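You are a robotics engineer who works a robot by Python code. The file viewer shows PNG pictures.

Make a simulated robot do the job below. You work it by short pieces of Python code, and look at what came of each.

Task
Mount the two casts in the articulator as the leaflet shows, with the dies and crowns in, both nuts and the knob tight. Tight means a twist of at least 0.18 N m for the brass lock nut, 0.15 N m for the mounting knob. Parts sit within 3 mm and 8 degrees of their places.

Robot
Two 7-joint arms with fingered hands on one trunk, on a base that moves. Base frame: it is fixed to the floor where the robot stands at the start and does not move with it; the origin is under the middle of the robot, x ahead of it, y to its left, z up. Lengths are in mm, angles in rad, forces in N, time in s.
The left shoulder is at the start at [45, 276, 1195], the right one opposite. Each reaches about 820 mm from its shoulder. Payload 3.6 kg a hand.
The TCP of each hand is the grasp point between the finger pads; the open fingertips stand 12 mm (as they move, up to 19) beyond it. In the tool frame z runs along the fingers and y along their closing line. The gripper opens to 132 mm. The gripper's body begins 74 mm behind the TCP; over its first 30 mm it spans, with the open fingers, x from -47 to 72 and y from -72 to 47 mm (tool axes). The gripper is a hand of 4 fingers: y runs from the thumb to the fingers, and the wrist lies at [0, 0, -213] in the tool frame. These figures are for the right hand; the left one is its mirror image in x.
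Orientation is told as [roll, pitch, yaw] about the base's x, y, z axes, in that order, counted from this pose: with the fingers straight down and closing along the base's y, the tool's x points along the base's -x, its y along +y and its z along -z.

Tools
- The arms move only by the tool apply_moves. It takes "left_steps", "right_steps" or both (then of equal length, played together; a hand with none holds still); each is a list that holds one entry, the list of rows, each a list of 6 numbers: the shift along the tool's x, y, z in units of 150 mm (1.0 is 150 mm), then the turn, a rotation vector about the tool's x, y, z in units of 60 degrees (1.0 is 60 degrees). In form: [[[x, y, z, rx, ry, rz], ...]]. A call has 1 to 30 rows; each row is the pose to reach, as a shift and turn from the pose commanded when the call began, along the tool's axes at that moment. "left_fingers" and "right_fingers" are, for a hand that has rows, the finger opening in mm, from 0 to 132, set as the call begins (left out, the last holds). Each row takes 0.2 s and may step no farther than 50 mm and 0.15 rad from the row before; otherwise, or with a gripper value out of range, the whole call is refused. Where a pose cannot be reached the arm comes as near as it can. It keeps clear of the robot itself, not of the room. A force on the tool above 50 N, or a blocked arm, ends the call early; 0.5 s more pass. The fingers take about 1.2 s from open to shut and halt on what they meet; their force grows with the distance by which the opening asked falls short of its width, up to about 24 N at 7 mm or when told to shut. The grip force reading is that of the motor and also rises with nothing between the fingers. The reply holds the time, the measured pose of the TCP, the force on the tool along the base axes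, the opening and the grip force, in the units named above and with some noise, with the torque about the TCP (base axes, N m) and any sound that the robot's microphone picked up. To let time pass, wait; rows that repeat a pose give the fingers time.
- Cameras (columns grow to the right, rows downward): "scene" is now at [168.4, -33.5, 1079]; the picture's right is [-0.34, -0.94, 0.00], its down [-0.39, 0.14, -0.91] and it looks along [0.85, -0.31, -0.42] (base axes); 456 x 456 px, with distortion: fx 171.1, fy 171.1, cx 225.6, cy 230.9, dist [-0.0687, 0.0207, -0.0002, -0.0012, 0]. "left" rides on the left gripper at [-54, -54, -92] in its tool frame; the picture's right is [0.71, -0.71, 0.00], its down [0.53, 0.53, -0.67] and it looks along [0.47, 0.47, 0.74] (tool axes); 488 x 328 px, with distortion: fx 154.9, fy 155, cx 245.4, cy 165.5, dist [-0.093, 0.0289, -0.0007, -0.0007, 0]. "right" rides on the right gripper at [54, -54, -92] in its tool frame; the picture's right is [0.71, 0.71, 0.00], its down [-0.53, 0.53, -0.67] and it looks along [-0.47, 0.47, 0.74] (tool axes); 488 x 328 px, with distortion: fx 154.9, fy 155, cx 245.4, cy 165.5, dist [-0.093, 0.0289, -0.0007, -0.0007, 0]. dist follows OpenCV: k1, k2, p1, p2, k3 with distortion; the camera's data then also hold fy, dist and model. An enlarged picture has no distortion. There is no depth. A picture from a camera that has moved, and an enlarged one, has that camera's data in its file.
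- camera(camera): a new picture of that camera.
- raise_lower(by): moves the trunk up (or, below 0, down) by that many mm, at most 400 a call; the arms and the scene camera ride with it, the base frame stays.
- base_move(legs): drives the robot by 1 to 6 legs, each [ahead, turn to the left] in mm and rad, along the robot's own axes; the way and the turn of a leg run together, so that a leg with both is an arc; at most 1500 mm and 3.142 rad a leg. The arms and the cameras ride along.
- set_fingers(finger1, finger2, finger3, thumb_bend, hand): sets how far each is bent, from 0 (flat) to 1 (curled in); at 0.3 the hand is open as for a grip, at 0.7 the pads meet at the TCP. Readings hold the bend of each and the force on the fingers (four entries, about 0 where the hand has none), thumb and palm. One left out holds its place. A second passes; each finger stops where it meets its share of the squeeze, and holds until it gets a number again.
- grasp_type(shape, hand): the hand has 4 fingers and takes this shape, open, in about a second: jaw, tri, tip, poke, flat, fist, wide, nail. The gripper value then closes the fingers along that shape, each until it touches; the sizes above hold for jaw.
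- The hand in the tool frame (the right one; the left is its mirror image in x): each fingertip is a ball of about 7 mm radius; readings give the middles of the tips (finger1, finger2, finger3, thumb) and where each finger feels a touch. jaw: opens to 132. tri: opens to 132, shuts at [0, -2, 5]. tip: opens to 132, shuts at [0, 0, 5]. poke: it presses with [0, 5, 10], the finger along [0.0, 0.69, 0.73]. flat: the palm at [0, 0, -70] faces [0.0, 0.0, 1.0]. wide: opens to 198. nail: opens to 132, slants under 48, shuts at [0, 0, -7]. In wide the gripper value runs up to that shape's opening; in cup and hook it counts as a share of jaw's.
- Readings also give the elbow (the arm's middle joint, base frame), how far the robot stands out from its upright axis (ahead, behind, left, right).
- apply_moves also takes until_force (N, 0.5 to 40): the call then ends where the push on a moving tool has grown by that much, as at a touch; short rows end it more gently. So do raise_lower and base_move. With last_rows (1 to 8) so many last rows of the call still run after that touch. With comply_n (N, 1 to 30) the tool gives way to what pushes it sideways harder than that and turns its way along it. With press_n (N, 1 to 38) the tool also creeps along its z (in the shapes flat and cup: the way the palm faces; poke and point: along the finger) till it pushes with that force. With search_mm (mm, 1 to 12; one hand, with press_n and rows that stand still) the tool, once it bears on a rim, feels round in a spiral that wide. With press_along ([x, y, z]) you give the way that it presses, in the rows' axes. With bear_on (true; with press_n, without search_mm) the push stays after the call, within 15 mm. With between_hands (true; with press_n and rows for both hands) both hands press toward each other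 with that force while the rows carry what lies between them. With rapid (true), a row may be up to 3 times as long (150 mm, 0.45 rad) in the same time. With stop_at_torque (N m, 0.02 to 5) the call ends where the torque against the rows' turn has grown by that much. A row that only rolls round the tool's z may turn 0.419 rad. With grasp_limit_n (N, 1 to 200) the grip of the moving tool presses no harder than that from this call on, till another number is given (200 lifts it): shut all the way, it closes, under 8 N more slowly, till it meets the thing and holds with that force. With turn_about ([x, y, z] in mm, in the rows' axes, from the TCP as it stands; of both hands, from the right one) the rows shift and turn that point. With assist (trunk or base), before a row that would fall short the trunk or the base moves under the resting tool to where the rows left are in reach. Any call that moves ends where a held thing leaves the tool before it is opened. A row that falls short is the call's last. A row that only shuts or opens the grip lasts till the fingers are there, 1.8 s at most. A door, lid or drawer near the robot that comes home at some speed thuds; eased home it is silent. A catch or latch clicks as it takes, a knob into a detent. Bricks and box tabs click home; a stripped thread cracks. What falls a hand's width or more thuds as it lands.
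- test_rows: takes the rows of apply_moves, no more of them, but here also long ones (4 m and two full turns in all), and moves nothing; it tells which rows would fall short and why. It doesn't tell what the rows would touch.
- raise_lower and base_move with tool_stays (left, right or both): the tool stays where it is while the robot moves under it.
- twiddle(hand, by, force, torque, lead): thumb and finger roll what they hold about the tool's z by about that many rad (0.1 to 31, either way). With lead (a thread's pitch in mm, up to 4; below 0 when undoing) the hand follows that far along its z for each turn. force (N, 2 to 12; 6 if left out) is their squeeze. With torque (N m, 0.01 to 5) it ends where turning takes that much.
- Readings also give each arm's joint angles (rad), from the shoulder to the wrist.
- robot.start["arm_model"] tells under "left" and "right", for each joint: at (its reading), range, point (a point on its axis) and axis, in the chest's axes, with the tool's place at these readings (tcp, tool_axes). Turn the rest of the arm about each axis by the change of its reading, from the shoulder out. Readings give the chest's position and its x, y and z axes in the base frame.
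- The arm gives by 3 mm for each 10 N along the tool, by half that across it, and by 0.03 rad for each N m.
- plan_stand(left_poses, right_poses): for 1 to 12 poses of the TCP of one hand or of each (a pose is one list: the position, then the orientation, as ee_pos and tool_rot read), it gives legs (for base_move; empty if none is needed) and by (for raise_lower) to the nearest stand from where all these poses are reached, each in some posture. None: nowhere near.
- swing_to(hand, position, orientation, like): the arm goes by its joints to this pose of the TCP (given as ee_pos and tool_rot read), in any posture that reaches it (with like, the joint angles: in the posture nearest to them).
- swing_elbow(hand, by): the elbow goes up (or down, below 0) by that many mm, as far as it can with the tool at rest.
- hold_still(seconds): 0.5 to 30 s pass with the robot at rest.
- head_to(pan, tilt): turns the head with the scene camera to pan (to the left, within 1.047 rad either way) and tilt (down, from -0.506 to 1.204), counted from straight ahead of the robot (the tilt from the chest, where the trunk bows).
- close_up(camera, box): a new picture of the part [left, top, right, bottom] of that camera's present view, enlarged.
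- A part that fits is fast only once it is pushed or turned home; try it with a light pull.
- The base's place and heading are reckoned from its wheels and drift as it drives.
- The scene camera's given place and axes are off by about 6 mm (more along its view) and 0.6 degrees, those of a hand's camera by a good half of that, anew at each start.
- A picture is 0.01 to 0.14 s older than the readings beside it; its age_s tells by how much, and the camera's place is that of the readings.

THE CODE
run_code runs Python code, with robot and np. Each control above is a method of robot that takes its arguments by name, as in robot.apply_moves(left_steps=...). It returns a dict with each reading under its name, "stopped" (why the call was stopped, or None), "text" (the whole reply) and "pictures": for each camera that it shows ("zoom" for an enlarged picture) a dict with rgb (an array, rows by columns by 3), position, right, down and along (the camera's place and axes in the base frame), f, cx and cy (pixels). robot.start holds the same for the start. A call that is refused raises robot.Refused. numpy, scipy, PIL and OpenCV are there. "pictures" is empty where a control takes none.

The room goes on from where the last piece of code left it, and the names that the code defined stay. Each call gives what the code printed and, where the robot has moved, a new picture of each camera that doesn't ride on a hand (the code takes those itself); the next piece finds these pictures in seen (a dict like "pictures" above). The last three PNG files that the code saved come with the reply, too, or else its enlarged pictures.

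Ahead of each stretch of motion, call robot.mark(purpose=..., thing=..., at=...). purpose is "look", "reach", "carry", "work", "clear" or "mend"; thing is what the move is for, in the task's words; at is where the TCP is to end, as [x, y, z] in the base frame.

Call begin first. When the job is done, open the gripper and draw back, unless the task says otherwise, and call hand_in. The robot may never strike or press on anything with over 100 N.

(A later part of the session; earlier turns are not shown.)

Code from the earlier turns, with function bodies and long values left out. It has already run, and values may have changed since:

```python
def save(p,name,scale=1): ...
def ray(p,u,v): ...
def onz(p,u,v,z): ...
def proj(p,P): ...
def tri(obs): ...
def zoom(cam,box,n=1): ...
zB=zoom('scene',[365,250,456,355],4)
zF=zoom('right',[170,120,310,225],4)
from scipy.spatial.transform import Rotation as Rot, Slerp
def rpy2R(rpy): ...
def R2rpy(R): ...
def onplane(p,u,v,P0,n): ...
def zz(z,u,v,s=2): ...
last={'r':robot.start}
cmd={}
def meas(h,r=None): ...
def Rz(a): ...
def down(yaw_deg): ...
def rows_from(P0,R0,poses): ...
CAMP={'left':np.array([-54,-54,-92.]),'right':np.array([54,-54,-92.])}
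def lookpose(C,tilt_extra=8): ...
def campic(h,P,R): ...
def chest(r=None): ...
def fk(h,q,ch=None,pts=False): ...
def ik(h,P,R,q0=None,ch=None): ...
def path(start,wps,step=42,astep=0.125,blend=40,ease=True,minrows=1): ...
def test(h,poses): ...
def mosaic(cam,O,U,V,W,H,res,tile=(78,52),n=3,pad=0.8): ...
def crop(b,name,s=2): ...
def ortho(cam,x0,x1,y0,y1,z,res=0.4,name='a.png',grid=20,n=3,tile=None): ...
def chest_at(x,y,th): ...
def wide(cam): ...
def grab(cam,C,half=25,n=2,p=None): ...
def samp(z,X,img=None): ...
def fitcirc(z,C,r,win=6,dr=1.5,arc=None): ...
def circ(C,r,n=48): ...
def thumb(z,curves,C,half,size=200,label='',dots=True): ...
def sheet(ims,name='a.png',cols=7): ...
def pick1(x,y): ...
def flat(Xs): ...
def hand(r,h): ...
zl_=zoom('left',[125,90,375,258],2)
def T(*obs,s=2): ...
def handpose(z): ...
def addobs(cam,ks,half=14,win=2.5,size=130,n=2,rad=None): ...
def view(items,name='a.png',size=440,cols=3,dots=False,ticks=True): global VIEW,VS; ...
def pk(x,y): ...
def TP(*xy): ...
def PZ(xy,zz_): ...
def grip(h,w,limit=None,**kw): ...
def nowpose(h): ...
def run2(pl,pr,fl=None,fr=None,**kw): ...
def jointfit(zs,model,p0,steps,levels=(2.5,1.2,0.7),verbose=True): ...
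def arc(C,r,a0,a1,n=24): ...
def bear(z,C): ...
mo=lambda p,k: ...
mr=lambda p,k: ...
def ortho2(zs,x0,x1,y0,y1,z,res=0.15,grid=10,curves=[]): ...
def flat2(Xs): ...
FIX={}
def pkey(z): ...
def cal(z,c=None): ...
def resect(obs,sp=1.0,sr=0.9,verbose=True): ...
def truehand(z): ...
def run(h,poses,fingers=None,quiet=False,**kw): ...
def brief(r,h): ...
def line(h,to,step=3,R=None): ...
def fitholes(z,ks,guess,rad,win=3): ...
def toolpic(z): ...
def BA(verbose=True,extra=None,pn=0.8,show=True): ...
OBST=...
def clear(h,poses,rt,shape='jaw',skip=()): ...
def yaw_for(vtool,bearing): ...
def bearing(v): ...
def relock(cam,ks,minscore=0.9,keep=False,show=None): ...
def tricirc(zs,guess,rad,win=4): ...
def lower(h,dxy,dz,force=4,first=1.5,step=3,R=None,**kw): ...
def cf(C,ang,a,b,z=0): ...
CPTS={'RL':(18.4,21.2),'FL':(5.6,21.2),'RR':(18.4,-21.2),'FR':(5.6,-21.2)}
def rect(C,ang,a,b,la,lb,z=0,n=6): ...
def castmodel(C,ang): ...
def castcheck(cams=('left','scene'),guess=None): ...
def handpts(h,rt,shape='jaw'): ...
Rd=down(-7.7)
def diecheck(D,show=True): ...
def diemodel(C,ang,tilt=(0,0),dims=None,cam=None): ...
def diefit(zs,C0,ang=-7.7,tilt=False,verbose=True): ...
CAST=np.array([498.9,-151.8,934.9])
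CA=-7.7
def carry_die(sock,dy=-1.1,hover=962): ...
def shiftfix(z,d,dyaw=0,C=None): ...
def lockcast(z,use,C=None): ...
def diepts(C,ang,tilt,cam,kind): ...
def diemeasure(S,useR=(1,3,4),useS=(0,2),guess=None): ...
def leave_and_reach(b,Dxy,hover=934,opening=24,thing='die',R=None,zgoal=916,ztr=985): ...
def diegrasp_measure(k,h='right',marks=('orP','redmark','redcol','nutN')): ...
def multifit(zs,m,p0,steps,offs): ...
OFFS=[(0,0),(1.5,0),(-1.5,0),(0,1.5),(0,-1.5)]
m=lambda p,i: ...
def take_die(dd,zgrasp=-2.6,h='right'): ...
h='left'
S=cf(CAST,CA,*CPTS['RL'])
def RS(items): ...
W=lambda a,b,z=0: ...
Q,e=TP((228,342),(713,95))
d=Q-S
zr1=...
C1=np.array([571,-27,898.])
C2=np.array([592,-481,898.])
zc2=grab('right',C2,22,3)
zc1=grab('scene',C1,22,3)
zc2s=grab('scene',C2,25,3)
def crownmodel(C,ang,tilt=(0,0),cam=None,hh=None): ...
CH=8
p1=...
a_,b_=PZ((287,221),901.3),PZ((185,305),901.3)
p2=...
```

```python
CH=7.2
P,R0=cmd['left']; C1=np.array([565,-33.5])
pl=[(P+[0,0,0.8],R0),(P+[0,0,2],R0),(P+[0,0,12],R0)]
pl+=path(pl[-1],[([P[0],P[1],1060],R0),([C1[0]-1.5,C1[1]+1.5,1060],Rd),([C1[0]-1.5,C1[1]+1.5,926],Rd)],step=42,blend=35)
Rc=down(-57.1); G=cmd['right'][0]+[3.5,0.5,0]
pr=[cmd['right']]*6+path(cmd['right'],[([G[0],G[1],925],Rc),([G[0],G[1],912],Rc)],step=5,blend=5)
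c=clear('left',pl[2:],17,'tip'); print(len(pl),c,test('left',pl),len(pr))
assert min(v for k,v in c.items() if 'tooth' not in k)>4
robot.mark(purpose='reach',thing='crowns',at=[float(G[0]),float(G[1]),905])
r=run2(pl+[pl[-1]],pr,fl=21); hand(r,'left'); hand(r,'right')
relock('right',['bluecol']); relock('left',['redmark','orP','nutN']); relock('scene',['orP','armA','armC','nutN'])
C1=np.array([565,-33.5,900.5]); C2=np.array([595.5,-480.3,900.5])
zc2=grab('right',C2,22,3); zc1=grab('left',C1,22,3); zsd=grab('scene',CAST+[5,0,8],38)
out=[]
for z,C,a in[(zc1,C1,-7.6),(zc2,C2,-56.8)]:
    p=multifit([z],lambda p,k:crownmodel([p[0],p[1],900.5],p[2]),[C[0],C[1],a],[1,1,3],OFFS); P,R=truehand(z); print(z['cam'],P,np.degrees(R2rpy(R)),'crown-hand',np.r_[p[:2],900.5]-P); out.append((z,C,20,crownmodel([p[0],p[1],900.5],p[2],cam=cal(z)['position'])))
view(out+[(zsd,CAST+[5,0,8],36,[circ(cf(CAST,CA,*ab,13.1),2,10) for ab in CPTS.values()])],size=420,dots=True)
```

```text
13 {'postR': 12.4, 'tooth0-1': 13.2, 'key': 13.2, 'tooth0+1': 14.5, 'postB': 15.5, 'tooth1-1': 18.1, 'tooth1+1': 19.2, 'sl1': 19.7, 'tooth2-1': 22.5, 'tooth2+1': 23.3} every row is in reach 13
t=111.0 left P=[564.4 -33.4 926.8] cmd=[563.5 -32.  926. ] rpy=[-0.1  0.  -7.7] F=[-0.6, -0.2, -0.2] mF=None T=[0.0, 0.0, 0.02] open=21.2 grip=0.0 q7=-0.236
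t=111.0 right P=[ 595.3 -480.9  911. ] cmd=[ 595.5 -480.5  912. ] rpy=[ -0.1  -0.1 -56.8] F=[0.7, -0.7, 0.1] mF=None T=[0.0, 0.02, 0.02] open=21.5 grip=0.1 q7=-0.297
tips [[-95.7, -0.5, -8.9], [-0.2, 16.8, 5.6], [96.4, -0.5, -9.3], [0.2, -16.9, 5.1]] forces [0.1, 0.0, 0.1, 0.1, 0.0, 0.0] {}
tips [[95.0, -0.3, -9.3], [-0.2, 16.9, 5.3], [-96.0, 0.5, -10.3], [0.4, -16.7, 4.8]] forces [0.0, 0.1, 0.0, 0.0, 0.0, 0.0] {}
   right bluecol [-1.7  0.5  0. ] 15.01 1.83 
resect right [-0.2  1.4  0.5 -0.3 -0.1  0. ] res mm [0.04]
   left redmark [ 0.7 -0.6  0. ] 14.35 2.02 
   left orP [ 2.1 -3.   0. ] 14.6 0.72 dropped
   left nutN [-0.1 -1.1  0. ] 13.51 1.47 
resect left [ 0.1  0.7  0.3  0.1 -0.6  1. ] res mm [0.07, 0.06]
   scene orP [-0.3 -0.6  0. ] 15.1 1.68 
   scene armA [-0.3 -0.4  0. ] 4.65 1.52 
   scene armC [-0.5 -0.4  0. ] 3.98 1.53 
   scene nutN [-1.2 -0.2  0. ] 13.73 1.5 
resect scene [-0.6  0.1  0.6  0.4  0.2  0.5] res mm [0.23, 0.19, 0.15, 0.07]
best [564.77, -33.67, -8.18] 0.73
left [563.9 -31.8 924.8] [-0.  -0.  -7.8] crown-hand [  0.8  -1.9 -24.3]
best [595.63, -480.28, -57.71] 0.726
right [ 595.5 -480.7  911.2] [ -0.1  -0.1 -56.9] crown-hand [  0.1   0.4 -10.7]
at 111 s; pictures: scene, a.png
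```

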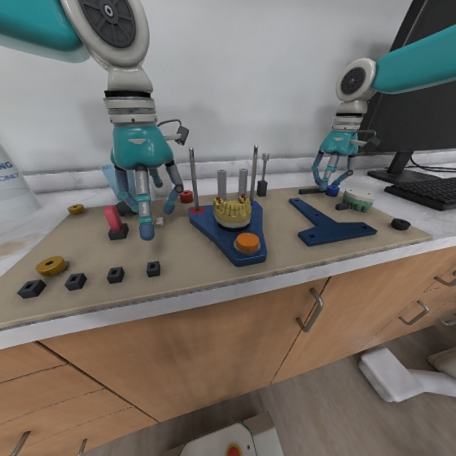

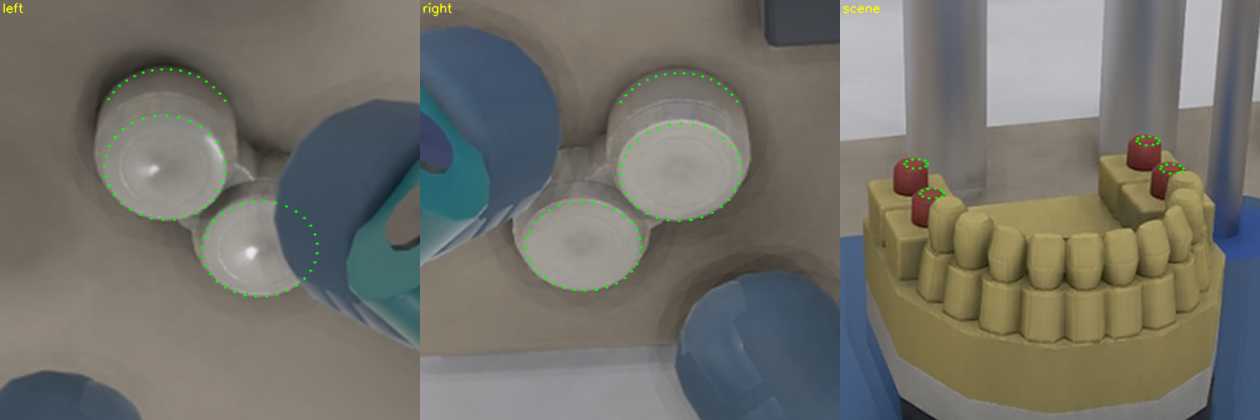

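```python
Rc=down(-57.8); P=cmd['right'][0]+[0.1,0.3,0]
r=run('right',[(P-[0,0,z],Rc) for z in (2,4,6,8,10)],until_force=2.5); hand(r,'right')
r=grip('right',0,6,press_n=3)
zc2=grab('right',C2,20,3); P,R=handpose(zc2); print(P)
zt=toolpic(zc2); FIX.pop(pkey(zt),None)
def crownT(p,cam=None):  # tool frame: x,y,z of top middle, ang, tilts
    Rm=Rot.from_rotvec([p[4]/57.3,p[5]/57.3,0]).as_matrix()@down(0).T
    return [c@Rm.T+p[:3] for c in crownmodel([0,0,0],p[3],cam=None if cam is None else down(0)@(cam-p[:3]))]
pt=multifit([zt],lambda p,k:crownT(np.r_[p[:2],4.5,p[2],0,0]),[0,0,0],[1,1,2],OFFS)
view([(zt,[0,0,6],18,crownT(np.r_[pt[:2],4.5,pt[2],0,0],CAMP['right']))],size=450,dots=True)
```

```text
t=112.6 right P=[ 593.6 -479.3  906.2] cmd=[ 595.6 -480.2  906.4] rpy=[ -0.1   0.1 -57.3] F=[0.9, 0.5, 1.3] mF=None T=[-0.01, -0.02, -0.07] open=21.4 grip=0.0 q7=-0.29
   stopped in row 5 (right hand): the force on the tool changed by as much as was asked; the commanded pose now lies on the row's line, as far along as the tool got
tips [[95.0, -0.3, -9.3], [-0.2, 16.9, 5.3], [-96.0, 0.5, -10.3], [0.4, -16.7, 4.8]] forces [0.1, 0.5, 0.0, 0.0, 0.0, 0.0] {'right_touch': [None, [0.5, 15.8, 12.2], None, None]}
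t=114.1 right P=[ 593.8 -479.1  906.4] cmd=[ 595.6 -480.2  906.6] rpy=[ -0.1   0.1 -57.4] F=[0.8, 0.3, 1.5] mF=None T=[-0.02, 0.0, 0.02] open=5.4 grip=4.5 q7=-0.29
tips [[89.9, 0.4, -5.1], [0.0, 7.8, 5.1], [-90.4, 0.5, -4.3], [-0.4, -8.9, 4.7]] forces [0.0, 5.5, 0.0, 0.0, 4.8, 0.0] {'right_touch': [None, [-0.6, 5.0, 6.6], None, [-0.5, -5.4, 6.3]]}
[ 594.5 -478.5  906.8]
best [0.44, -0.43, 2.31] 0.515
at 114 s; pictures: scene, a.png
```

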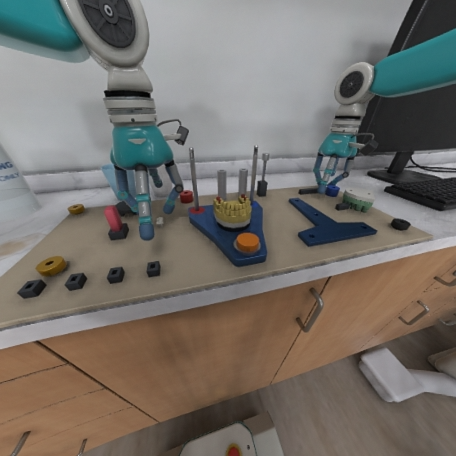

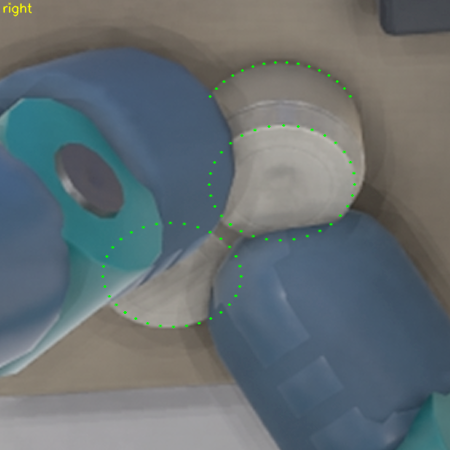

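```python
robot.mark(purpose='carry',thing='crowns',at=[508,-174,955])
P=cmd['right'][0]; r=run('right',[(P+[0,0,3],Rc),(P+[0,0,7],Rc),(P+[0,0,7],Rc)]); hand(r,'right')
zc2=grab('right',C2+[0,0,6],20,3); zt=toolpic(zc2); zs2=grab('scene',C2+[0,0,6],20,3)
view([(zt,[0,0,6],18,crownT(np.r_[pt[:2],4.5,pt[2],0,0],CAMP['right'])),(zs2,C2+[0,0,6],20)],size=450,dots=True)
```

```text
t=115.0 right P=[ 594.8 -478.9  913.3] cmd=[ 595.6 -480.2  913.6] rpy=[ -0.1   0.1 -57.4] F=[0.1, -0.3, -0.5] mF=None T=[0.0, 0.0, 0.01] open=4.9 grip=5.4 q7=-0.286
tips [[80.5, -0.2, 1.4], [0.0, 7.8, 5.1], [-81.8, 1.0, 1.3], [-0.5, -7.5, 4.6]] forces [0.0, 3.9, 0.0, 0.1, 3.9, 0.0] {'right_touch': [None, [0.0, 4.4, 7.3], None, [-0.1, -5.2, 7.4]]}
at 115 s; pictures: scene, a.png
```

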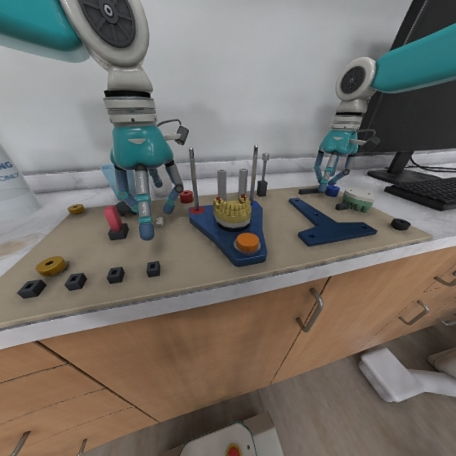

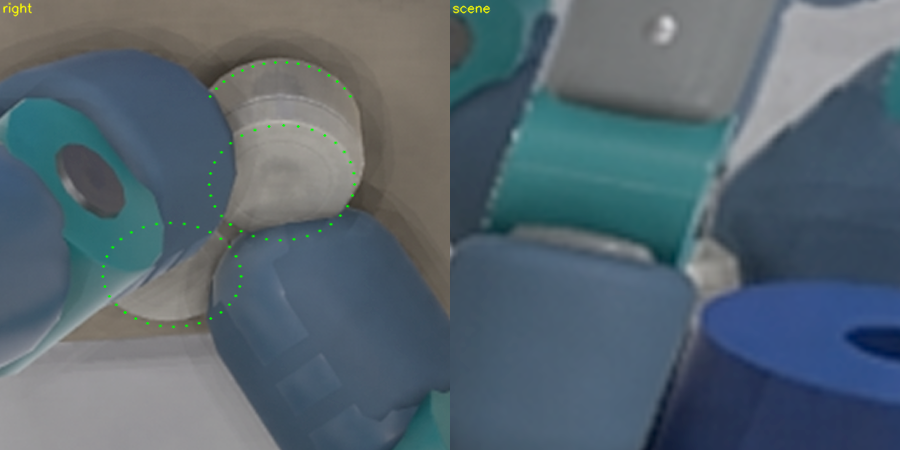

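```python
robot.mark(purpose='mend',thing='crowns',at=[595.5,-480,904])
r=run('right',[(P+[0,0,z],Rc) for z in (4,2,0.8)],until_force=1.5); hand(r,'right')
r=grip('right',17)
r=run('right',[cmd['right']]*5,press_n=10); hand(r,'right')
r=grip('right',0,11,press_n=10)
zc2=grab('right',C2,20,3); zt=toolpic(zc2); print(handpose(zc2)[0])
view([(zt,[0,0,6],18,crownT(np.r_[pt[:2],4.5,pt[2],0,0],CAMP['right']))],size=450,dots=True)
```

```text
t=116.4 right P=[ 595.6 -480.7  907.2] cmd=[ 595.6 -480.2  907.1] rpy=[ -0.2   0.1 -57.4] F=[-0.1, -0.3, 3.4] mF=None T=[-0.01, 0.02, 0.01] open=3.8 grip=4.4 q7=-0.29
   stopped in row 3 (right hand): the force on the tool changed by as much as was asked; the commanded pose now lies on the row's line, as far along as the tool got
tips [[80.5, -0.2, 1.4], [0.0, 7.8, 5.1], [-81.1, 0.6, 0.6], [-0.5, -7.5, 4.6]] forces [0.0, 4.0, 0.0, 0.1, 5.4, 0.0] {'right_touch': [None, [0.4, 4.4, 7.0], None, [0.6, -5.2, 6.7]]}
t=117.9 right P=[ 595.4 -480.7  906.8] cmd=[ 595.6 -480.2  907.1] rpy=[ -0.2   0.2 -57.4] F=[0.0, 0.0, 0.1] mF=[-0.19, 0.13, 0.9] T=[-0.02, 0.0, 0.02] open=17.8 grip=0.1 q7=-0.291
tips [[93.4, 0.7, -7.5], [0.2, 15.0, 4.8], [-94.9, 0.3, -8.9], [0.1, -14.8, 5.5]] forces [0.1, 0.0, 0.1, 0.0, 0.1, 0.0] {}
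t=119.4 right P=[ 594.8 -480.5  905.1] cmd=[ 595.6 -480.2  904.7] rpy=[ -0.2  -0.3 -57.5] F=[-1.4, -2.1, 10.2] mF=[-1.83, -1.38, 8.11] T=[-0.05, 0.15, 0.0] open=17.9 grip=0.1 q7=-0.288
tips [[94.8, -0.5, -7.9], [0.1, 13.4, 4.0], [-96.5, -0.1, -9.3], [0.5, -14.1, 3.8]] forces [0.1, 0.8, 0.1, 0.1, 9.5, 0.0] {'right_touch': [None, [2.0, 11.0, 12.6], None, [1.3, -15.6, 11.8]]}
t=120.1 right P=[ 594.2 -481.   906.3] cmd=[ 595.6 -480.2  906.7] rpy=[ -0.4  -0.3 -57.6] F=[-6.5, -2.8, 14.6] mF=None T=[-0.1, 0.26, 0.0] open=2.0 grip=3.9 q7=-0.288
tips [[96.1, 0.4, -9.8], [0.6, 9.4, 5.7], [-96.5, -0.1, -9.3], [-0.2, -11.3, 6.9]] forces [0.1, 1.5, 0.0, 0.0, 14.3, 0.0] {'right_touch': [None, [0.4, 4.6, 8.1], None, [0.9, -12.2, 14.1]]}
[ 591.8 -482.7  907.1]
at 120 s; pictures: scene, a.png
```

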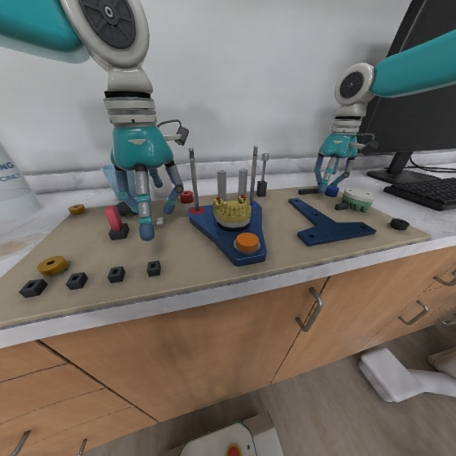

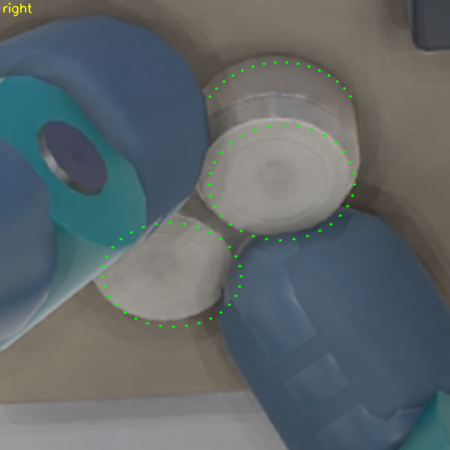

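```python
G=np.array([595.0,-481.0,0])
r=run('right',[(G+[0,0,z],Rc) for z in (908,909,915,922)],fingers=26); hand(r,'right')
r=robot.grasp_type(shape='nail',hand='right'); last['r']=r; brief(r,'right'); hand(r,'right')
r=run('right',[(G+[0,0,z],Rc) for z in (922,921.5,921,920.5,920,920)],fingers=23); hand(r,'right')
relock('right',['bluecol'])
zc2=grab('right',C2+[0,0,10],40,3); zs2=grab('scene',C2+[0,0,25],60,3)
view([(zc2,C2+[0,0,10],40),(zs2,C2+[0,0,25],60)],size=560,dots=True)
```

```text
t=121.4 right P=[ 593.7 -481.4  916.3] cmd=[ 595. -481.  922.] rpy=[ -0.1  -0.1 -57.5] F=[0.1, -1.0, 0.4] mF=None T=[0.0, 0.02, 0.02] open=26.8 grip=0.1 q7=-0.286
tips [[97.3, 0.2, -9.8], [0.3, 20.7, 4.8], [-96.5, -0.1, -9.3], [0.1, -21.3, 5.4]] forces [0.1, 0.0, 0.1, 0.0, 0.0, 0.0] {}
t=122.3 right P=[ 593.7 -481.2  916.5] cmd=[ 595. -481.  922.] rpy=[ -0.1  -0.1 -57.5] F=[0.0, -0.9, -0.6] mF=None T=[0.01, -0.03, -0.02] open=131.9 grip=0.0 q7=-0.286
tips [[93.5, -0.3, -7.8], [-1.0, 70.8, 6.6], [-96.5, -0.1, -9.3], [0.0, -72.2, 5.8]] forces [0.0, 0.0, 0.1, 0.0, 0.0, 0.0] {}
t=126.0 right P=[ 594.4 -480.7  913.1] cmd=[ 595. -481.  920.] rpy=[ -0.1  -0.1 -57.5] F=[-0.5, -0.2, 0.6] mF=None T=[0.03, 0.0, 0.0] open=23.5 grip=0.2 q7=-0.286
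tips [[95.5, 0.0, -8.9], [-0.1, 17.8, -7.1], [-92.5, -0.2, -6.6], [0.2, -19.1, -7.2]] forces [0.0, 0.1, 0.0, 0.0, 0.0, 0.2] {}
   right bluecol [-1.6  0.1  0. ] 15.1 1.84 
resect right [ 0.1  1.3  0.4 -0.3  0.   0.1] res mm [0.04]
at 126 s; pictures: scene, a.png
```

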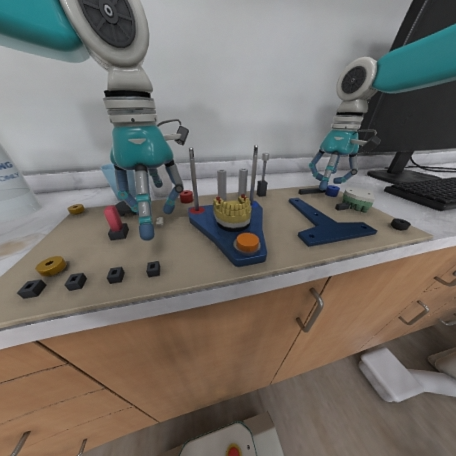

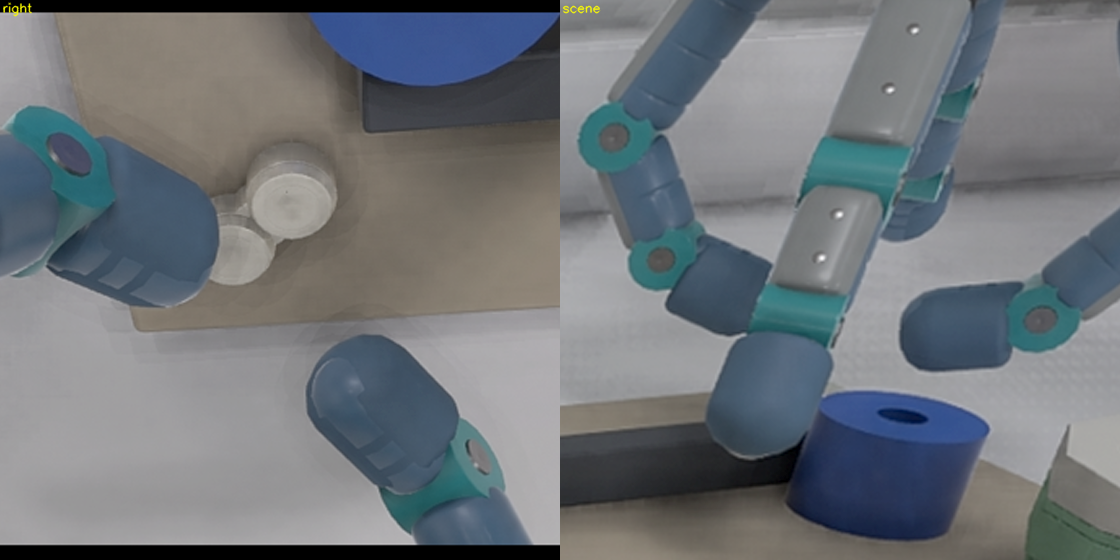

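```python
P,R=truehand(zc2); print(P,np.degrees(R2rpy(R)))
cmd['right']=(np.array([595,-481,914.0]),Rc)
relock('scene',['orP','armA','armC','bluecol'])
view([(zc2,C2+[0,0,10],40),(zs2,C2+[0,0,25],60)],size=560,dots=True,name='x.jpg')
for nme,a,b in [('th dip',(70,153),(1038,319))]:
    Q,e=TP(a,b); print(nme,R.T@(Q-P),e)
for nme,xy,sx in [('f2 dip',(659,260),7),('f2 knuckle',(611,137),7),('th dip',(1038,319),7)]:
    z,u,v=pk(*xy); Q=onplane(cal(z),u,v,P+R@np.array([sx,0,0.]),R[:,0]); print(nme,R.T@(Q-P))
a_,b_=PZ((294,200),900.5),PZ((233,250),900.5)
p=multifit([zc2],lambda p,k:crownmodel([p[0],p[1],900.5],p[2]),[*((a_+b_)/2)[:2],bearing(b_-a_)],[1,1,3],OFFS); print('crown-hand',np.r_[p[:2],900.5]-P)
view([(zc2,C2,20,crownmodel([p[0],p[1],900.5],p[2],cam=cal(zc2)['position']))],size=400,dots=True)
```

```text
[ 595.  -481.7  913.2] [ -0.   -0.2 -57.5]
   scene orP [-0.3 -0.7  0. ] 15.11 1.67 
   scene armA [-0.2 -0.5  0. ] 4.65 1.51 
   scene armC [-0.4 -0.5  0. ] 3.96 1.52 
   scene bluecol [-0.4 -0.1  0. ] 14.91 1.46 
resect scene [-0.8  0.1 -0.2  0.2  0.1  0.1] res mm [0.04, 0.09, 0.17, 0.07]
th dip [  6.2 -36.3 -12. ] [0.3, 0.3]
f2 dip [  7.   36.1 -12.1]
f2 knuckle [  7.   52.5 -35.8]
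th dip [  7.  -36.1 -12.3]
best [593.94, -482.55, -54.94] 0.754
crown-hand [ -1.   -0.9 -12.7]
at 126 s; pictures: a.png
```

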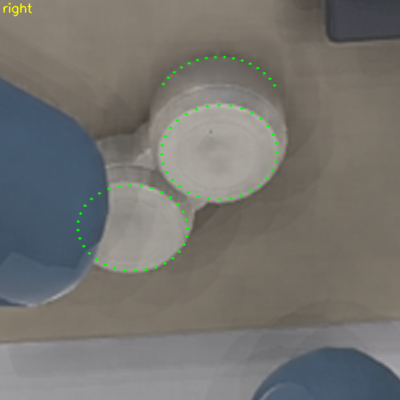

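```python
Rc=down(-55.3); G=cmd['right'][0]+[-1.0,-0.9,0]
r=run('right',[([G[0],G[1],z],Rc) for z in (910,906,902,899,896,893,890)],until_force=2); hand(r,'right')
zc=cmd['right'][0][2]
r=grip('right',0,5,press_n=3); print(r['text'][-600:])
zc2=grab('right',C2,22,3); zt=toolpic(zc2); print(handpose(zc2)[0]); zs2=grab('scene',C2+[0,0,15],40,3)
view([(zt,[0,0,-6],20),(zs2,C2+[0,0,15],40)],size=450,dots=True)
```

```text
t=128.1 right P=[ 593.2 -481.5  893. ] cmd=[ 594.  -481.9  892.3] rpy=[ -0.2  -0.1 -54.9] F=[1.0, 0.0, -0.5] mF=None T=[0.01, 0.05, 0.0] open=23.4 grip=0.1 q7=-0.337
   stopped in row 7 (right hand): the force on the tool changed by as much as was asked; the commanded pose now lies on the row's line, as far along as the tool got
tips [[95.5, 0.0, -8.9], [-0.1, 17.8, -7.1], [-93.3, 0.1, -7.2], [0.0, -18.3, -7.4]] forces [0.0, 0.1, 0.0, 0.0, 0.1, 0.1] {}
t=129.6 right P=[ 594.4 -481.6  893.1] cmd=[ 594.  -481.9  892.5] rpy=[ -0.1   0.1 -54.9] F=[1.5, 1.3, 2.2] mF=None T=[0.11, 0.07, 0.0] open=9.1 grip=4.8 q7=-0.339
tips [[93.0, -0.6, -5.7], [0.1, 10.3, -6.7], [-89.2, -0.4, -3.3], [0.2, -10.6, -7.8]] forces [1.2, 5.1, 0.0, 0.1, 3.7, 0.0] {'right_touch': [[94.1, -0.2, -0.8], [-0.1, 7.0, -2.1], None, [0.2, -5.8, -4.0]]}
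, [0.1, 10.3, -6.7], [-89.2, -0.4, -3.3], [0.2, -10.6, -7.8]]
right_touch: [[94.1, -0.2, -0.8], [-0.1, 7.0, -2.1], -, [0.2, -5.8, -4.0]]
right_joint angles: [1.141, 1.075, -1.159, 1.26, 1.52, -1.429, -0.339]
right_elbow: [311.6, -529.3, 1148.3]
right joints allow a turn about the tool's z of: [3.316, -2.618]
trunk travel left (down, up): [-446.0, 230.0]
robot x, y, heading: [112.4, -4.2, -0.132]
stands out: [613.0, 252.0, 366.0, 558.0]
chest position: [117.4, -4.0, 1169.2]
chest axes: [[0.991, -0.1319, -0.0229], [0.1319, 0.9913, -0.0002], [0.0227, -0.0028, 0.9997]]
head pan, tilt: [-0.25, 0.6]
[ 593.8 -479.8  892. ]
at 130 s; pictures: scene, a.png
```

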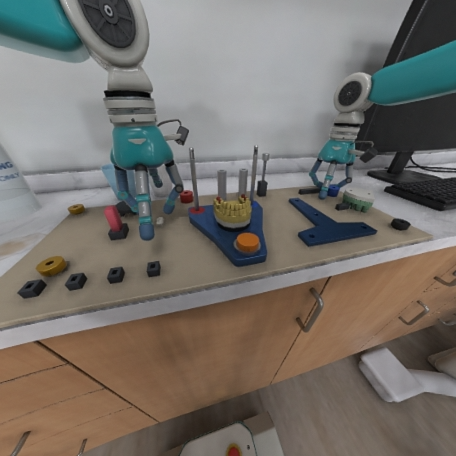

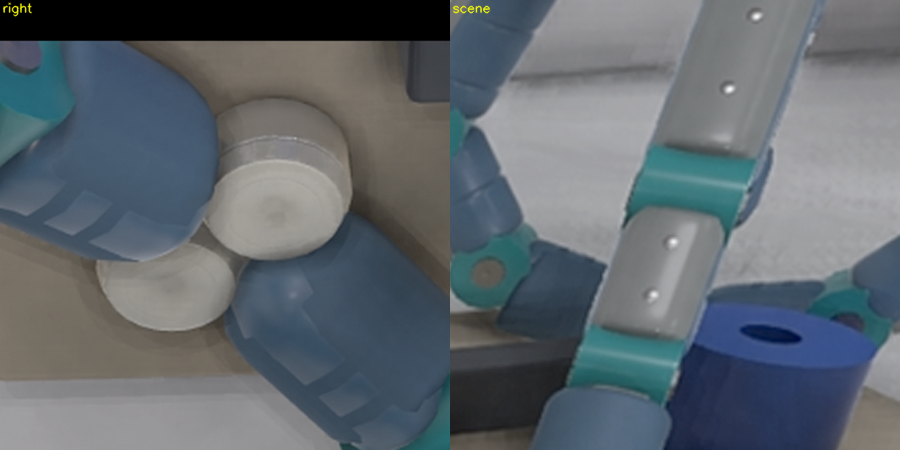

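```python
robot.mark(purpose='carry',thing='crowns',at=[508,-174,943])
P=cmd['right'][0]; r=run('right',[(P+[0,0,z],Rc) for z in (6,14,22,24)]); hand(r,'right'); print(nowpose('right')[0])
def crown_in_hand(h,z0=-7.5):
    p_=wide(h); Ph,Rh=handpose(p_); z=grab(h,Ph+Rh@np.array([0,0,z0+3]),20,3,p_); zt=toolpic(z)
    m=lambda p,k:crownT(p,CAMP[h])
    p=multifit([zt],lambda p,k:m(np.r_[p[:2],z0,p[2],0,0],k),[0,0,0],[1,1,2],OFFS)
    p=jointfit([zt],lambda p,k:m(np.r_[p,0,0],k),[p[0],p[1],z0,p[2]],[.7,.7,1,2],levels=(1.5,0.8))
    return np.r_[p,0,0],zt
pt,zt=crown_in_hand('right'); Ph,Rh=nowpose('right'); zs2=grab('scene',Ph+[0,0,5],25,3)
view([(zt,[0,0,-4],18,crownT(pt,CAMP['right'])),(zs2,Ph+[0,0,5],25)],size=480,dots=True)
```

```text
t=131.3 right P=[ 593.6 -480.5  916.4] cmd=[ 594.  -481.9  916.5] rpy=[ -0.2  -0.1 -54.9] F=[-0.2, 0.3, -0.4] mF=None T=[-0.01, 0.02, 0.0] open=8.6 grip=4.7 q7=-0.333
tips [[80.5, 0.1, 1.8], [0.1, 10.3, -6.7], [-78.6, -0.5, 1.8], [0.3, -10.1, -6.7]] forces [0.0, 3.6, 0.0, 0.1, 3.6, 0.0] {'right_touch': [None, [0.4, 7.1, -2.6], None, [-0.4, -6.3, -2.6]]}
[ 593.5 -481.4  914.5]
best [-1.1, 0.63, 2.61] 0.631
fit [0.91, -1.47, -10.89, 0.33] 0.724
at 131 s; pictures: scene, a.png
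```

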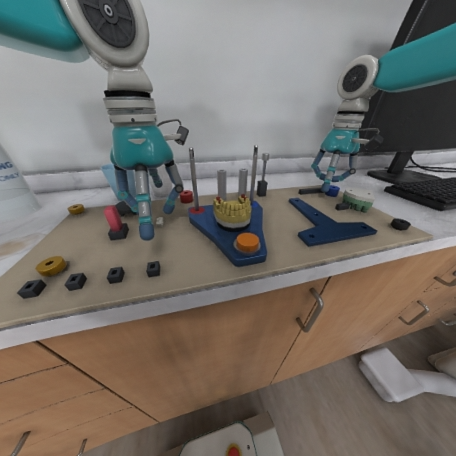

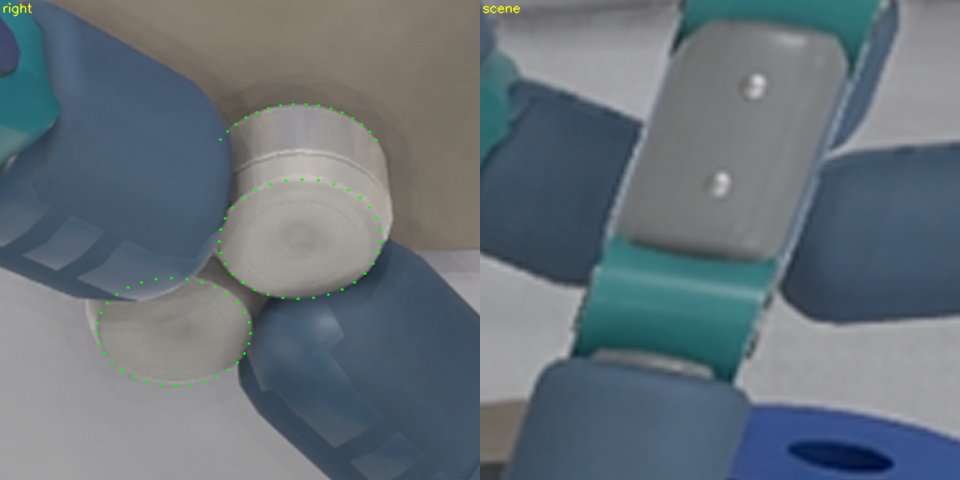

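```python
def handpts(h,rt,shape='jaw'):
    sx=1 if h=='right' else -1; pts=[]
    def cap(a,b,r,n=5): pts.extend([(*(np.array(a)+(np.array(b)-np.array(a))*t),r) for t in np.linspace(0,1,n)])
    for d in [(1,0),(0,1),(-1,0),(0,-1)]:
        d=np.array(d,float); JJ=[]
        if shape in('tip','nail') and d[0]!=0: JJ=[[(32,-74),(64,-47),(85,-24),(96,-9)],[(32,-74),(62,-41),(75,-14),(77,3)]]
        elif shape=='nail': JJ=[[(32,-74),(rt+34,-36),(rt+18,-12),(rt,-7)]]
        else: JJ=[[(32,-74),(np.interp(rt,[7,31,73],[43,52,64]),-37),(rt+np.interp(rt,[7,31,73],[15,13,2]),-9),(rt,5)]]
        for J in JJ:
            J=[np.r_[d*a,b] for a,b in J]
            for a,b,r in zip(J[:-1],J[1:],(10,9,7.5)): cap(a,b,r)
    cap((0,0,-120),(0,0,-213),45)
    for a in np.radians(np.arange(0,360,30)): pts.append((36*np.cos(a),36*np.sin(a),-86,12))
    cap((sx*30,-30,-104),(sx*58,-58,-100),8); pts.append((sx*58,-58,-99,22))
    return np.array(pts)
for k in('sl1','sl2'): OBST[k]=(*OBST[k][:2],9.4,961)
S=W(12,-21.2); tg=S+[0.8,-0.3,0]; P=cmd['right'][0]
pr=path(cmd['right'],[([P[0],P[1],985],Rc),([545,-340,1048],down(-25)),([tg[0],tg[1],1048],Rd),([tg[0],tg[1],954],Rd)],step=30,blend=35)
Pl=cmd['left'][0]; pl=path(cmd['left'],[([Pl[0],Pl[1],1000],Rd),([530,215,1010],Rd)],step=30,blend=35)
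c=clear('right',pr,10,'nail'); c2=clear('left',pl,17,'tip'); print(len(pr),c,test('right',pr),len(pl),c2)
assert min(v for k,v in c.items() if 'tooth' not in k)>4 and min(c2.values())>4
r=run2(pl,pr+[pr[-1]]); hand(r,'right')
zr1=grab('right',S+[0,0,15],24,3); zs1=grab('scene',S+[0,0,15],24,3); zrc=grab('right',CAST,45,3); zsc=grab('scene',CAST,45,3)
cv=castmodel(CAST,CA)[4:]+[circ(W(*ab,13.1),2,10) for ab in CPTS.values()]
view([(zr1,S+[0,0,15],22),(zs1,S+[0,0,15],22),(zrc,CAST,45,cv),(zsc,CAST,45,cv)],size=500,dots=True,cols=2)
```

```text
18 {'sl1': 4.8, 'tooth0-1': 11.5, 'bluecol': 13.8, 'tooth0+1': 15.0, 'postB': 16.3, 'tooth1-1': 16.4, 'tooth1+1': 18.7, 'tooth2-1': 21.0, 'tooth2+1': 22.2, 'orange': 23.3} every row is in reach 13 {'postR': 13.5, 'key': 15.0}
t=135.9 left P=[ 530.5  213.6 1008.4] cmd=[ 530.  215. 1010.] rpy=[-0.1  0.  -7.7] F=[-0.6, -0.2, 0.0] mF=None T=[0.0, 0.01, -0.01] open=21.2 grip=0.0 q7=-0.426
t=135.9 right P=[ 507.8 -175.6  951.7] cmd=[ 508.8 -174.7  954. ] rpy=[ 0.1 -0.1 -7.7] F=[-0.8, 0.9, 0.0] mF=None T=[-0.01, 0.01, 0.01] open=7.7 grip=5.7 q7=-0.176
tips [[78.6, -0.4, 2.6], [0.1, 10.3, -6.7], [-78.6, -0.5, 1.8], [0.3, -10.1, -6.7]] forces [0.0, 4.4, 0.0, 0.0, 4.1, 0.0] {'right_touch': [None, [-0.5, 6.3, -2.2], None, [-0.1, -6.5, -4.0]]}
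at 136 s; pictures: scene, a.png
```

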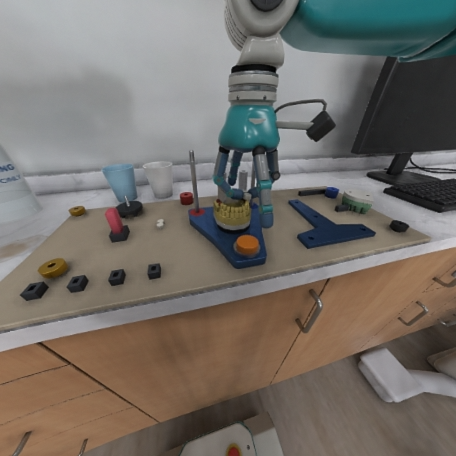

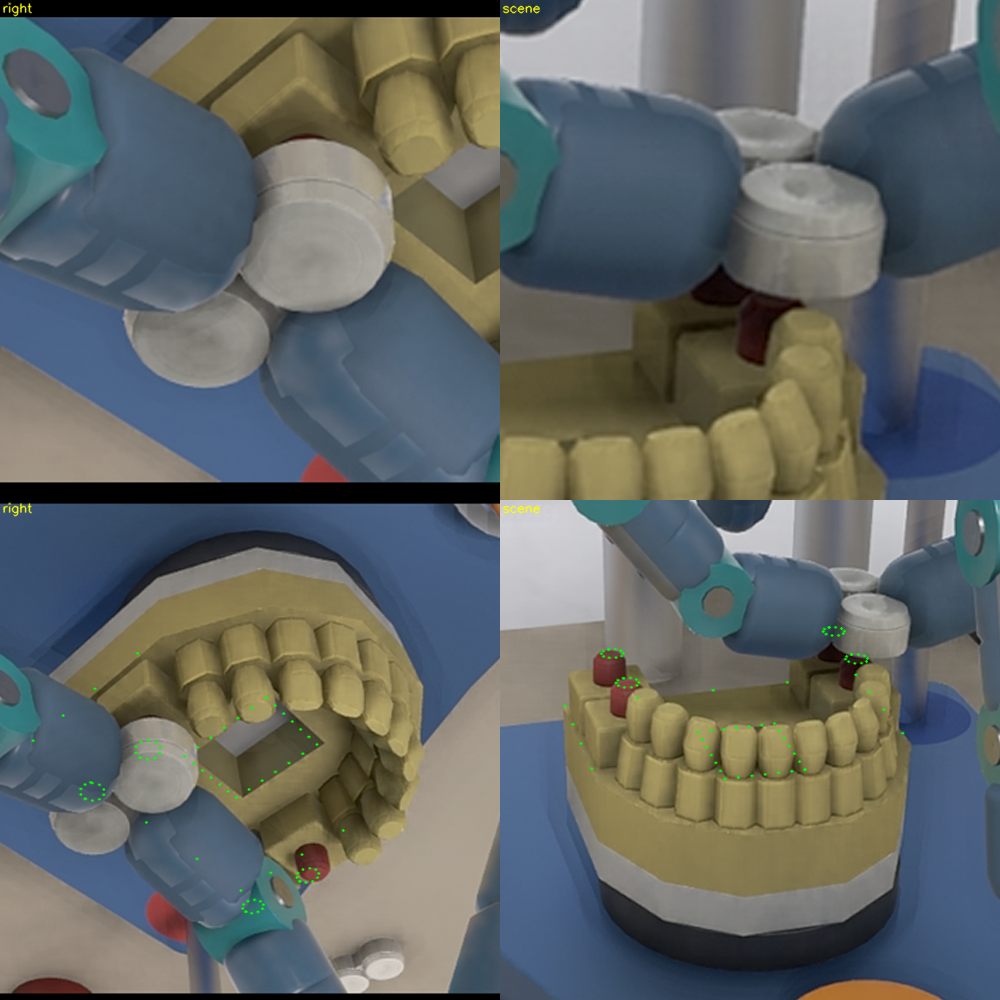

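```python
def lockcast2(z,curves,dof=3):
    FIX.pop(pkey(z),None); cvs=[c-CAST for c in curves]
    if dof==2: p=multifit([z],lambda p,k:[c+[p[0],p[1],CAST[2]] for c in cvs],CAST[:2],[1,1],OFFS); p=np.r_[p,CAST[2]]
    else: p=multifit([z],lambda p,k:[c+p for c in cvs],CAST,[1,1,0.6],OFFS)
    print('lock',z['cam'],p-CAST); shiftfix(z,CAST-p)
def seg(a,b,n=8): return np.array([np.array(a)+(np.array(b)-np.array(a))*t for t in np.linspace(0,1,n)])
ims=[]; relock('scene',['orP','armA','armC','nutN','redcol'])
relock('right',['orP','redmark','redcol'],show=ims)
view([(zr1,S+[0,0,15],22),(zs1,S+[0,0,15],22),(zrc,CAST,45,cv),(zsc,CAST,45,cv)],size=500,dots=True,cols=2,name='x.jpg')
def crownfit(zs,C0,ang=-7.7):
    cp=[cal(z)['position'] for z in zs]; m=lambda p,k:crownmodel(p[:3],p[3],p[4:6],cam=cp[k])
    p=multifit(zs,lambda p,k:m(np.r_[p,0,0],k),[*C0,ang],[1,1,1,2],OFFS); p=jointfit(zs,m,np.r_[p,0,0],[.5,.5,.5,2,4,4],levels=(2,1.2,0.8))
    bot=p[:3]+Rot.from_rotvec([p[4]/57.3,p[5]/57.3,0]).apply([0,0,-CH]); return p,bot,m
P,R=truehand(zr1); p,bot,m=crownfit([zr1,zs1],P+[0,0,9]); print('hand',P,'bottom-S',bot-S)
view([(zr1,S+[0,0,18],20,m(p,0)),(zs1,S+[0,0,18],20,m(p,1)+[circ(W(*ab,7.9),3.1,16) for ab in CPTS.values()]),(zrc,CAST+[0,8,5],25,cv)],size=480,dots=True)
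```

```text
scene orP [-0.5 -0.6  0. ] 15.1 1.65 
   scene armA [-0.3 -0.3  0. ] 4.63 1.47 
   scene armC [-0.6 -0.3  0. ] 3.98 1.59 
   scene nutN [-1.3 -0.2  0. ] 13.73 1.51 
   scene redcol [-0.8  0.   0. ] 15.02 1.65 
resect scene [-0.8 -0.2  0.6  0.1  0.3  0.4] res mm [0.21, 0.28, 0.21, 0.1, 0.06]
   right orP [-2.1  0.9  0. ] 15.49 0.97 
   right redmark [ 0.1 -0.5  0. ] 13.44 0.86 dropped
   right redcol [-0.7  0.1  0. ] 14.99 1.55 
resect right [-1.   0.3  1.9 -0.6  0.  -1. ] res mm [0.08, 0.07]
best [506.98, -175.61, 958.64, -6.55] 0.883
fit [506.77, -175.84, 958.68, -7.67, 2.86, -1.74] 0.905
hand [ 507.4 -174.6  949.2] bottom-S [-1.  -1.1 16.6]
at 136 s; pictures: a.png
```

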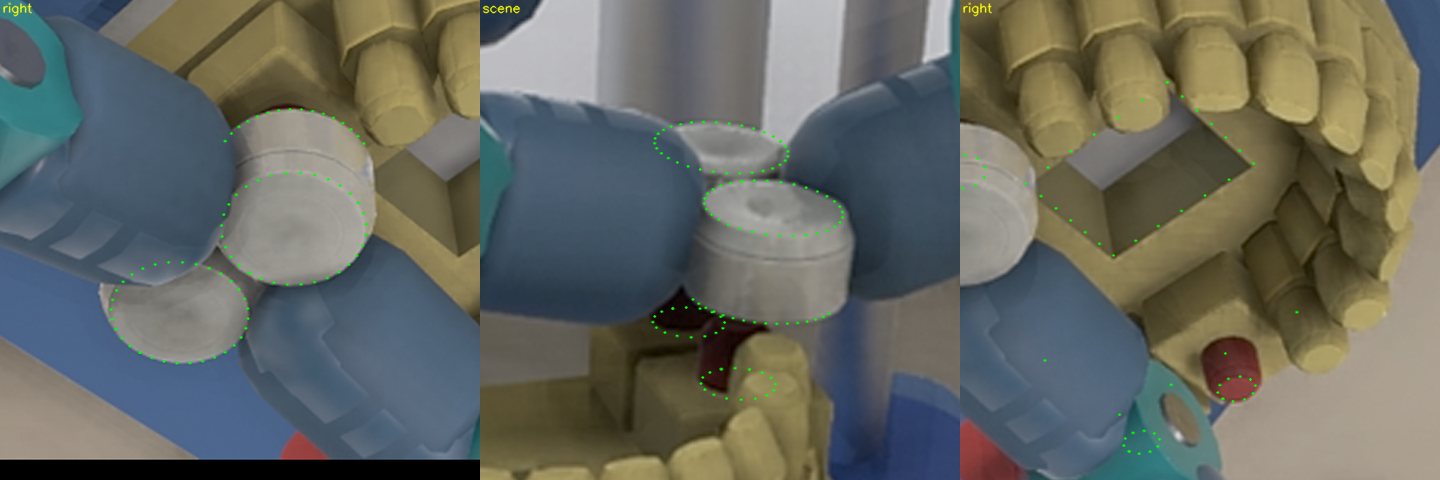

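```python
r=lower('right',[1.1,1.0],12,force=2.5,first=1.0,step=2)
def crowncheck(S,h='right'):
    relock('scene',['orP','armA','armC','nutN','redcol']); relock(h,['orP','redmark','redcol'])
    zr1=grab(h,S+[0,0,12],24,3); zs1=grab('scene',S+[0,0,12],24,3); zrc=grab(h,CAST,35,3)
    P,R=truehand(zr1); p,bot,m=crownfit([zr1,zs1],P+[-0.6,-1,9.3]); print('hand',P,'bottom-S',bot-S)
    view([(zr1,S+[0,0,12],20,m(p,0)),(zs1,S+[0,0,12],20,m(p,1)+[circ(W(*ab,7.9),3.1,16) for ab in CPTS.values()]),(zrc,CAST+[0,0,5],28,cv)],size=440,dots=True); return p,bot
p,bot=crowncheck(S)
```

```text
t=137.9 right P=[ 508.3 -174.8  942.6] cmd=[ 509.9 -173.7  942.2] rpy=[ 0.1 -0.2 -7.7] F=[-0.3, -0.3, 2.9] mF=None T=[0.03, -0.03, 0.02] open=7.7 grip=5.0 q7=-0.182
   stopped in row 7 (right hand): the force on the tool changed by as much as was asked; the commanded pose now lies on the row's line, as far along as the tool got
went down 11.8
tips [[78.6, -0.4, 2.6], [0.1, 10.3, -6.7], [-78.6, -0.5, 1.8], [0.3, -10.1, -6.7]] forces [0.0, 5.3, 0.0, 0.0, 5.9, 0.0] {'right_touch': [None, [0.6, 6.5, -2.4], None, [1.1, -7.2, -2.2]]}
   scene orP [-0.3 -0.5  0. ] 15.1 1.65 
   scene armA [-0.3 -0.2  0. ] 4.64 1.49 
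   scene armC [-0.5 -0.3  0. ] 3.98 1.61 
   scene nutN [-1.3 -0.2  0. ] 13.73 1.51 
   scene redcol [-0.9  0.1  0. ] 15.04 1.65 
resect scene [-0.5 -0.2  0.6  0.2  0.2  0.4] res mm [0.23, 0.26, 0.19, 0.11, 0.06]
   right orP [ 2.4 -2.9  0. ] 15.21 1.2 
   right redmark [-0.   2.3  0. ] 14.42 0.95 
   right redcol [0.3 2.5 0. ] 15.06 1.51 
resect right [ 1.3 -0.  -2.7  1.6 -1.2  6.5] res mm [0.43, 1.76, 0.18]
best [505.34, -172.69, 951.85, -8.76] 0.811
fit [505.32, -172.8, 951.87, -9.17, 2.08, -1.33] 0.794
hand [ 504.9 -172.6  943.4] bottom-S [-2.5  1.9  9.8]
at 138 s; pictures: scene, a.png
```

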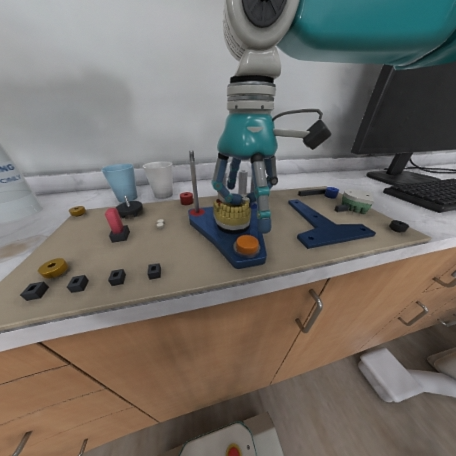

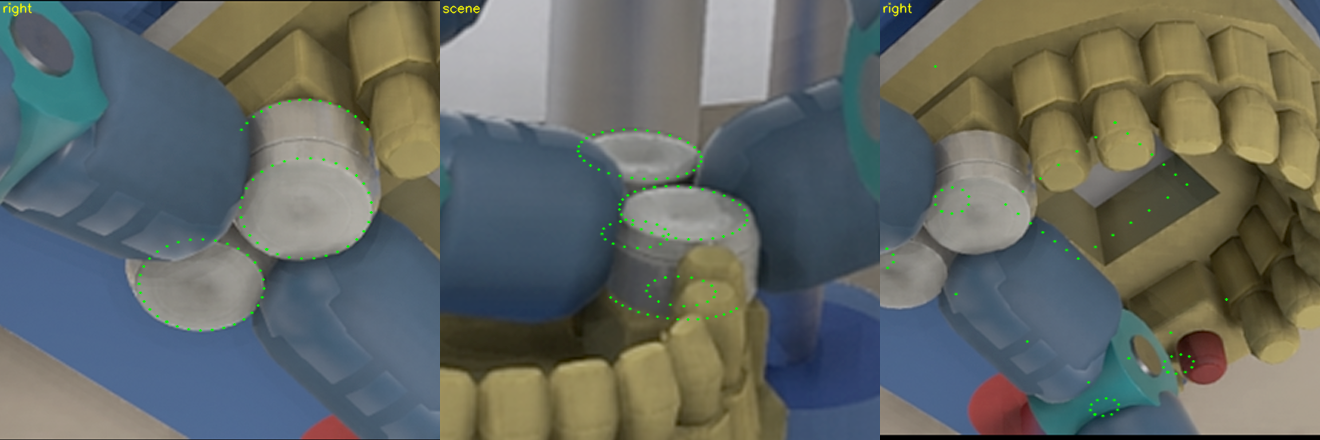

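```python
P,R0=cmd['right']; C1=np.array([564.8,-33.7,900.5]); Rc=down(-8.0)
pr=[(P+[0,0,0.6],R0),(P+[0,0,1.5],R0),(P+[0,0,10],R0)]
pr+=path(pr[-1],[([P[0],P[1],1060],R0),([C1[0]+1.8,C1[1],1060],Rc),([C1[0]+1.8,C1[1],918],Rc)],step=42,blend=35)
c=clear('right',pr[2:]+[([C1[0],C1[1],892],Rc)],17,'nail'); t=test('right',pr); print(len(pr),c,t)
assert 'every' in t and min(v for k,v in c.items() if 'tooth' not in k)>3
robot.mark(purpose='reach',thing='crowns',at=[564.8,-33.7,893])
r=run('right',pr[:6],fingers=16,quiet=True); r=run('right',pr[6:]+[pr[-1]],fingers=21.5); hand(r,'right')
relock('scene',['orP','armA','armC','nutN']); relock('right',['nutN','redmark','nutF'])
zc1=grab('right',C1,22,3); zsd=grab('scene',W(12,-21.2,10),25,3)
p=multifit([zc1],lambda p,k:crownmodel([p[0],p[1],900.5],p[2]),[C1[0],C1[1],-8],[1,1,3],OFFS); P,R=truehand(zc1); print(P,np.degrees(R2rpy(R)),'crown-hand',np.r_[p[:2],900.5]-P)
view([(zc1,C1,20,crownmodel([p[0],p[1],900.5],p[2],cam=cal(zc1)['position'])),(zsd,W(12,-21.2,10),22,crownmodel(W(12,-21.2,15.4),CA))],size=440,dots=True)
```

```text
14 {'sl1': 3.2, 'key': 6.4, 'postR': 7.3, 'tooth0+1': 8.1, 'postB': 10.5, 'tooth1+1': 14.0, 'tooth0-1': 14.1, 'orange': 14.8, 'tooth1-1': 18.2, 'tooth2+1': 19.4, 'tooth2-1': 21.8, 'tooth3+1': 24.0, 'tooth3-1': 24.7} every row is in reach
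t=142.5 right P=[566.  -35.4 918.4] cmd=[566.6 -33.7 918. ] rpy=[ 0.   0.  -7.6] F=[0.7, -0.5, 0.5] mF=None T=[-0.02, 0.06, -0.03] open=21.3 grip=0.0 q7=-0.246
tips [[95.6, -0.1, -8.6], [0.4, 16.7, -6.0], [-95.9, -0.5, -9.7], [0.0, -18.0, -6.9]] forces [0.0, 0.0, 0.2, 0.0, 0.0, 0.0] {}
   scene orP [-0.3 -0.6  0. ] 15.1 1.64 
   scene armA [-0.1 -0.4  0. ] 4.64 1.5 
   scene armC [-0.2 -0.5  0. ] 4.02 1.61 
   scene nutN [-1.  -0.1  0. ] 13.73 1.52 
resect scene [-0.7  0.   0.5  0.2  0.3  0.4] res mm [0.21, 0.25, 0.15, 0.06]
   right nutN [-1.1  0.3  0. ] 13.16 1.36 
   right redmark [-1.2 -0.8  0. ] 14.48 1.96 
   right nutF [ 0.3 -2.3  0. ] 11.94 0.81 dropped
resect right [-0.1  0.8  1.2 -0.2 -0.1 -0.5] res mm [0.02, 0.05]
best [564.63, -33.57, -6.98] 0.711
[564.2 -33.9 916.8] [-0.1  0.  -7.5] crown-hand [  0.4   0.3 -16.3]
at 143 s; pictures: scene, a.png
```

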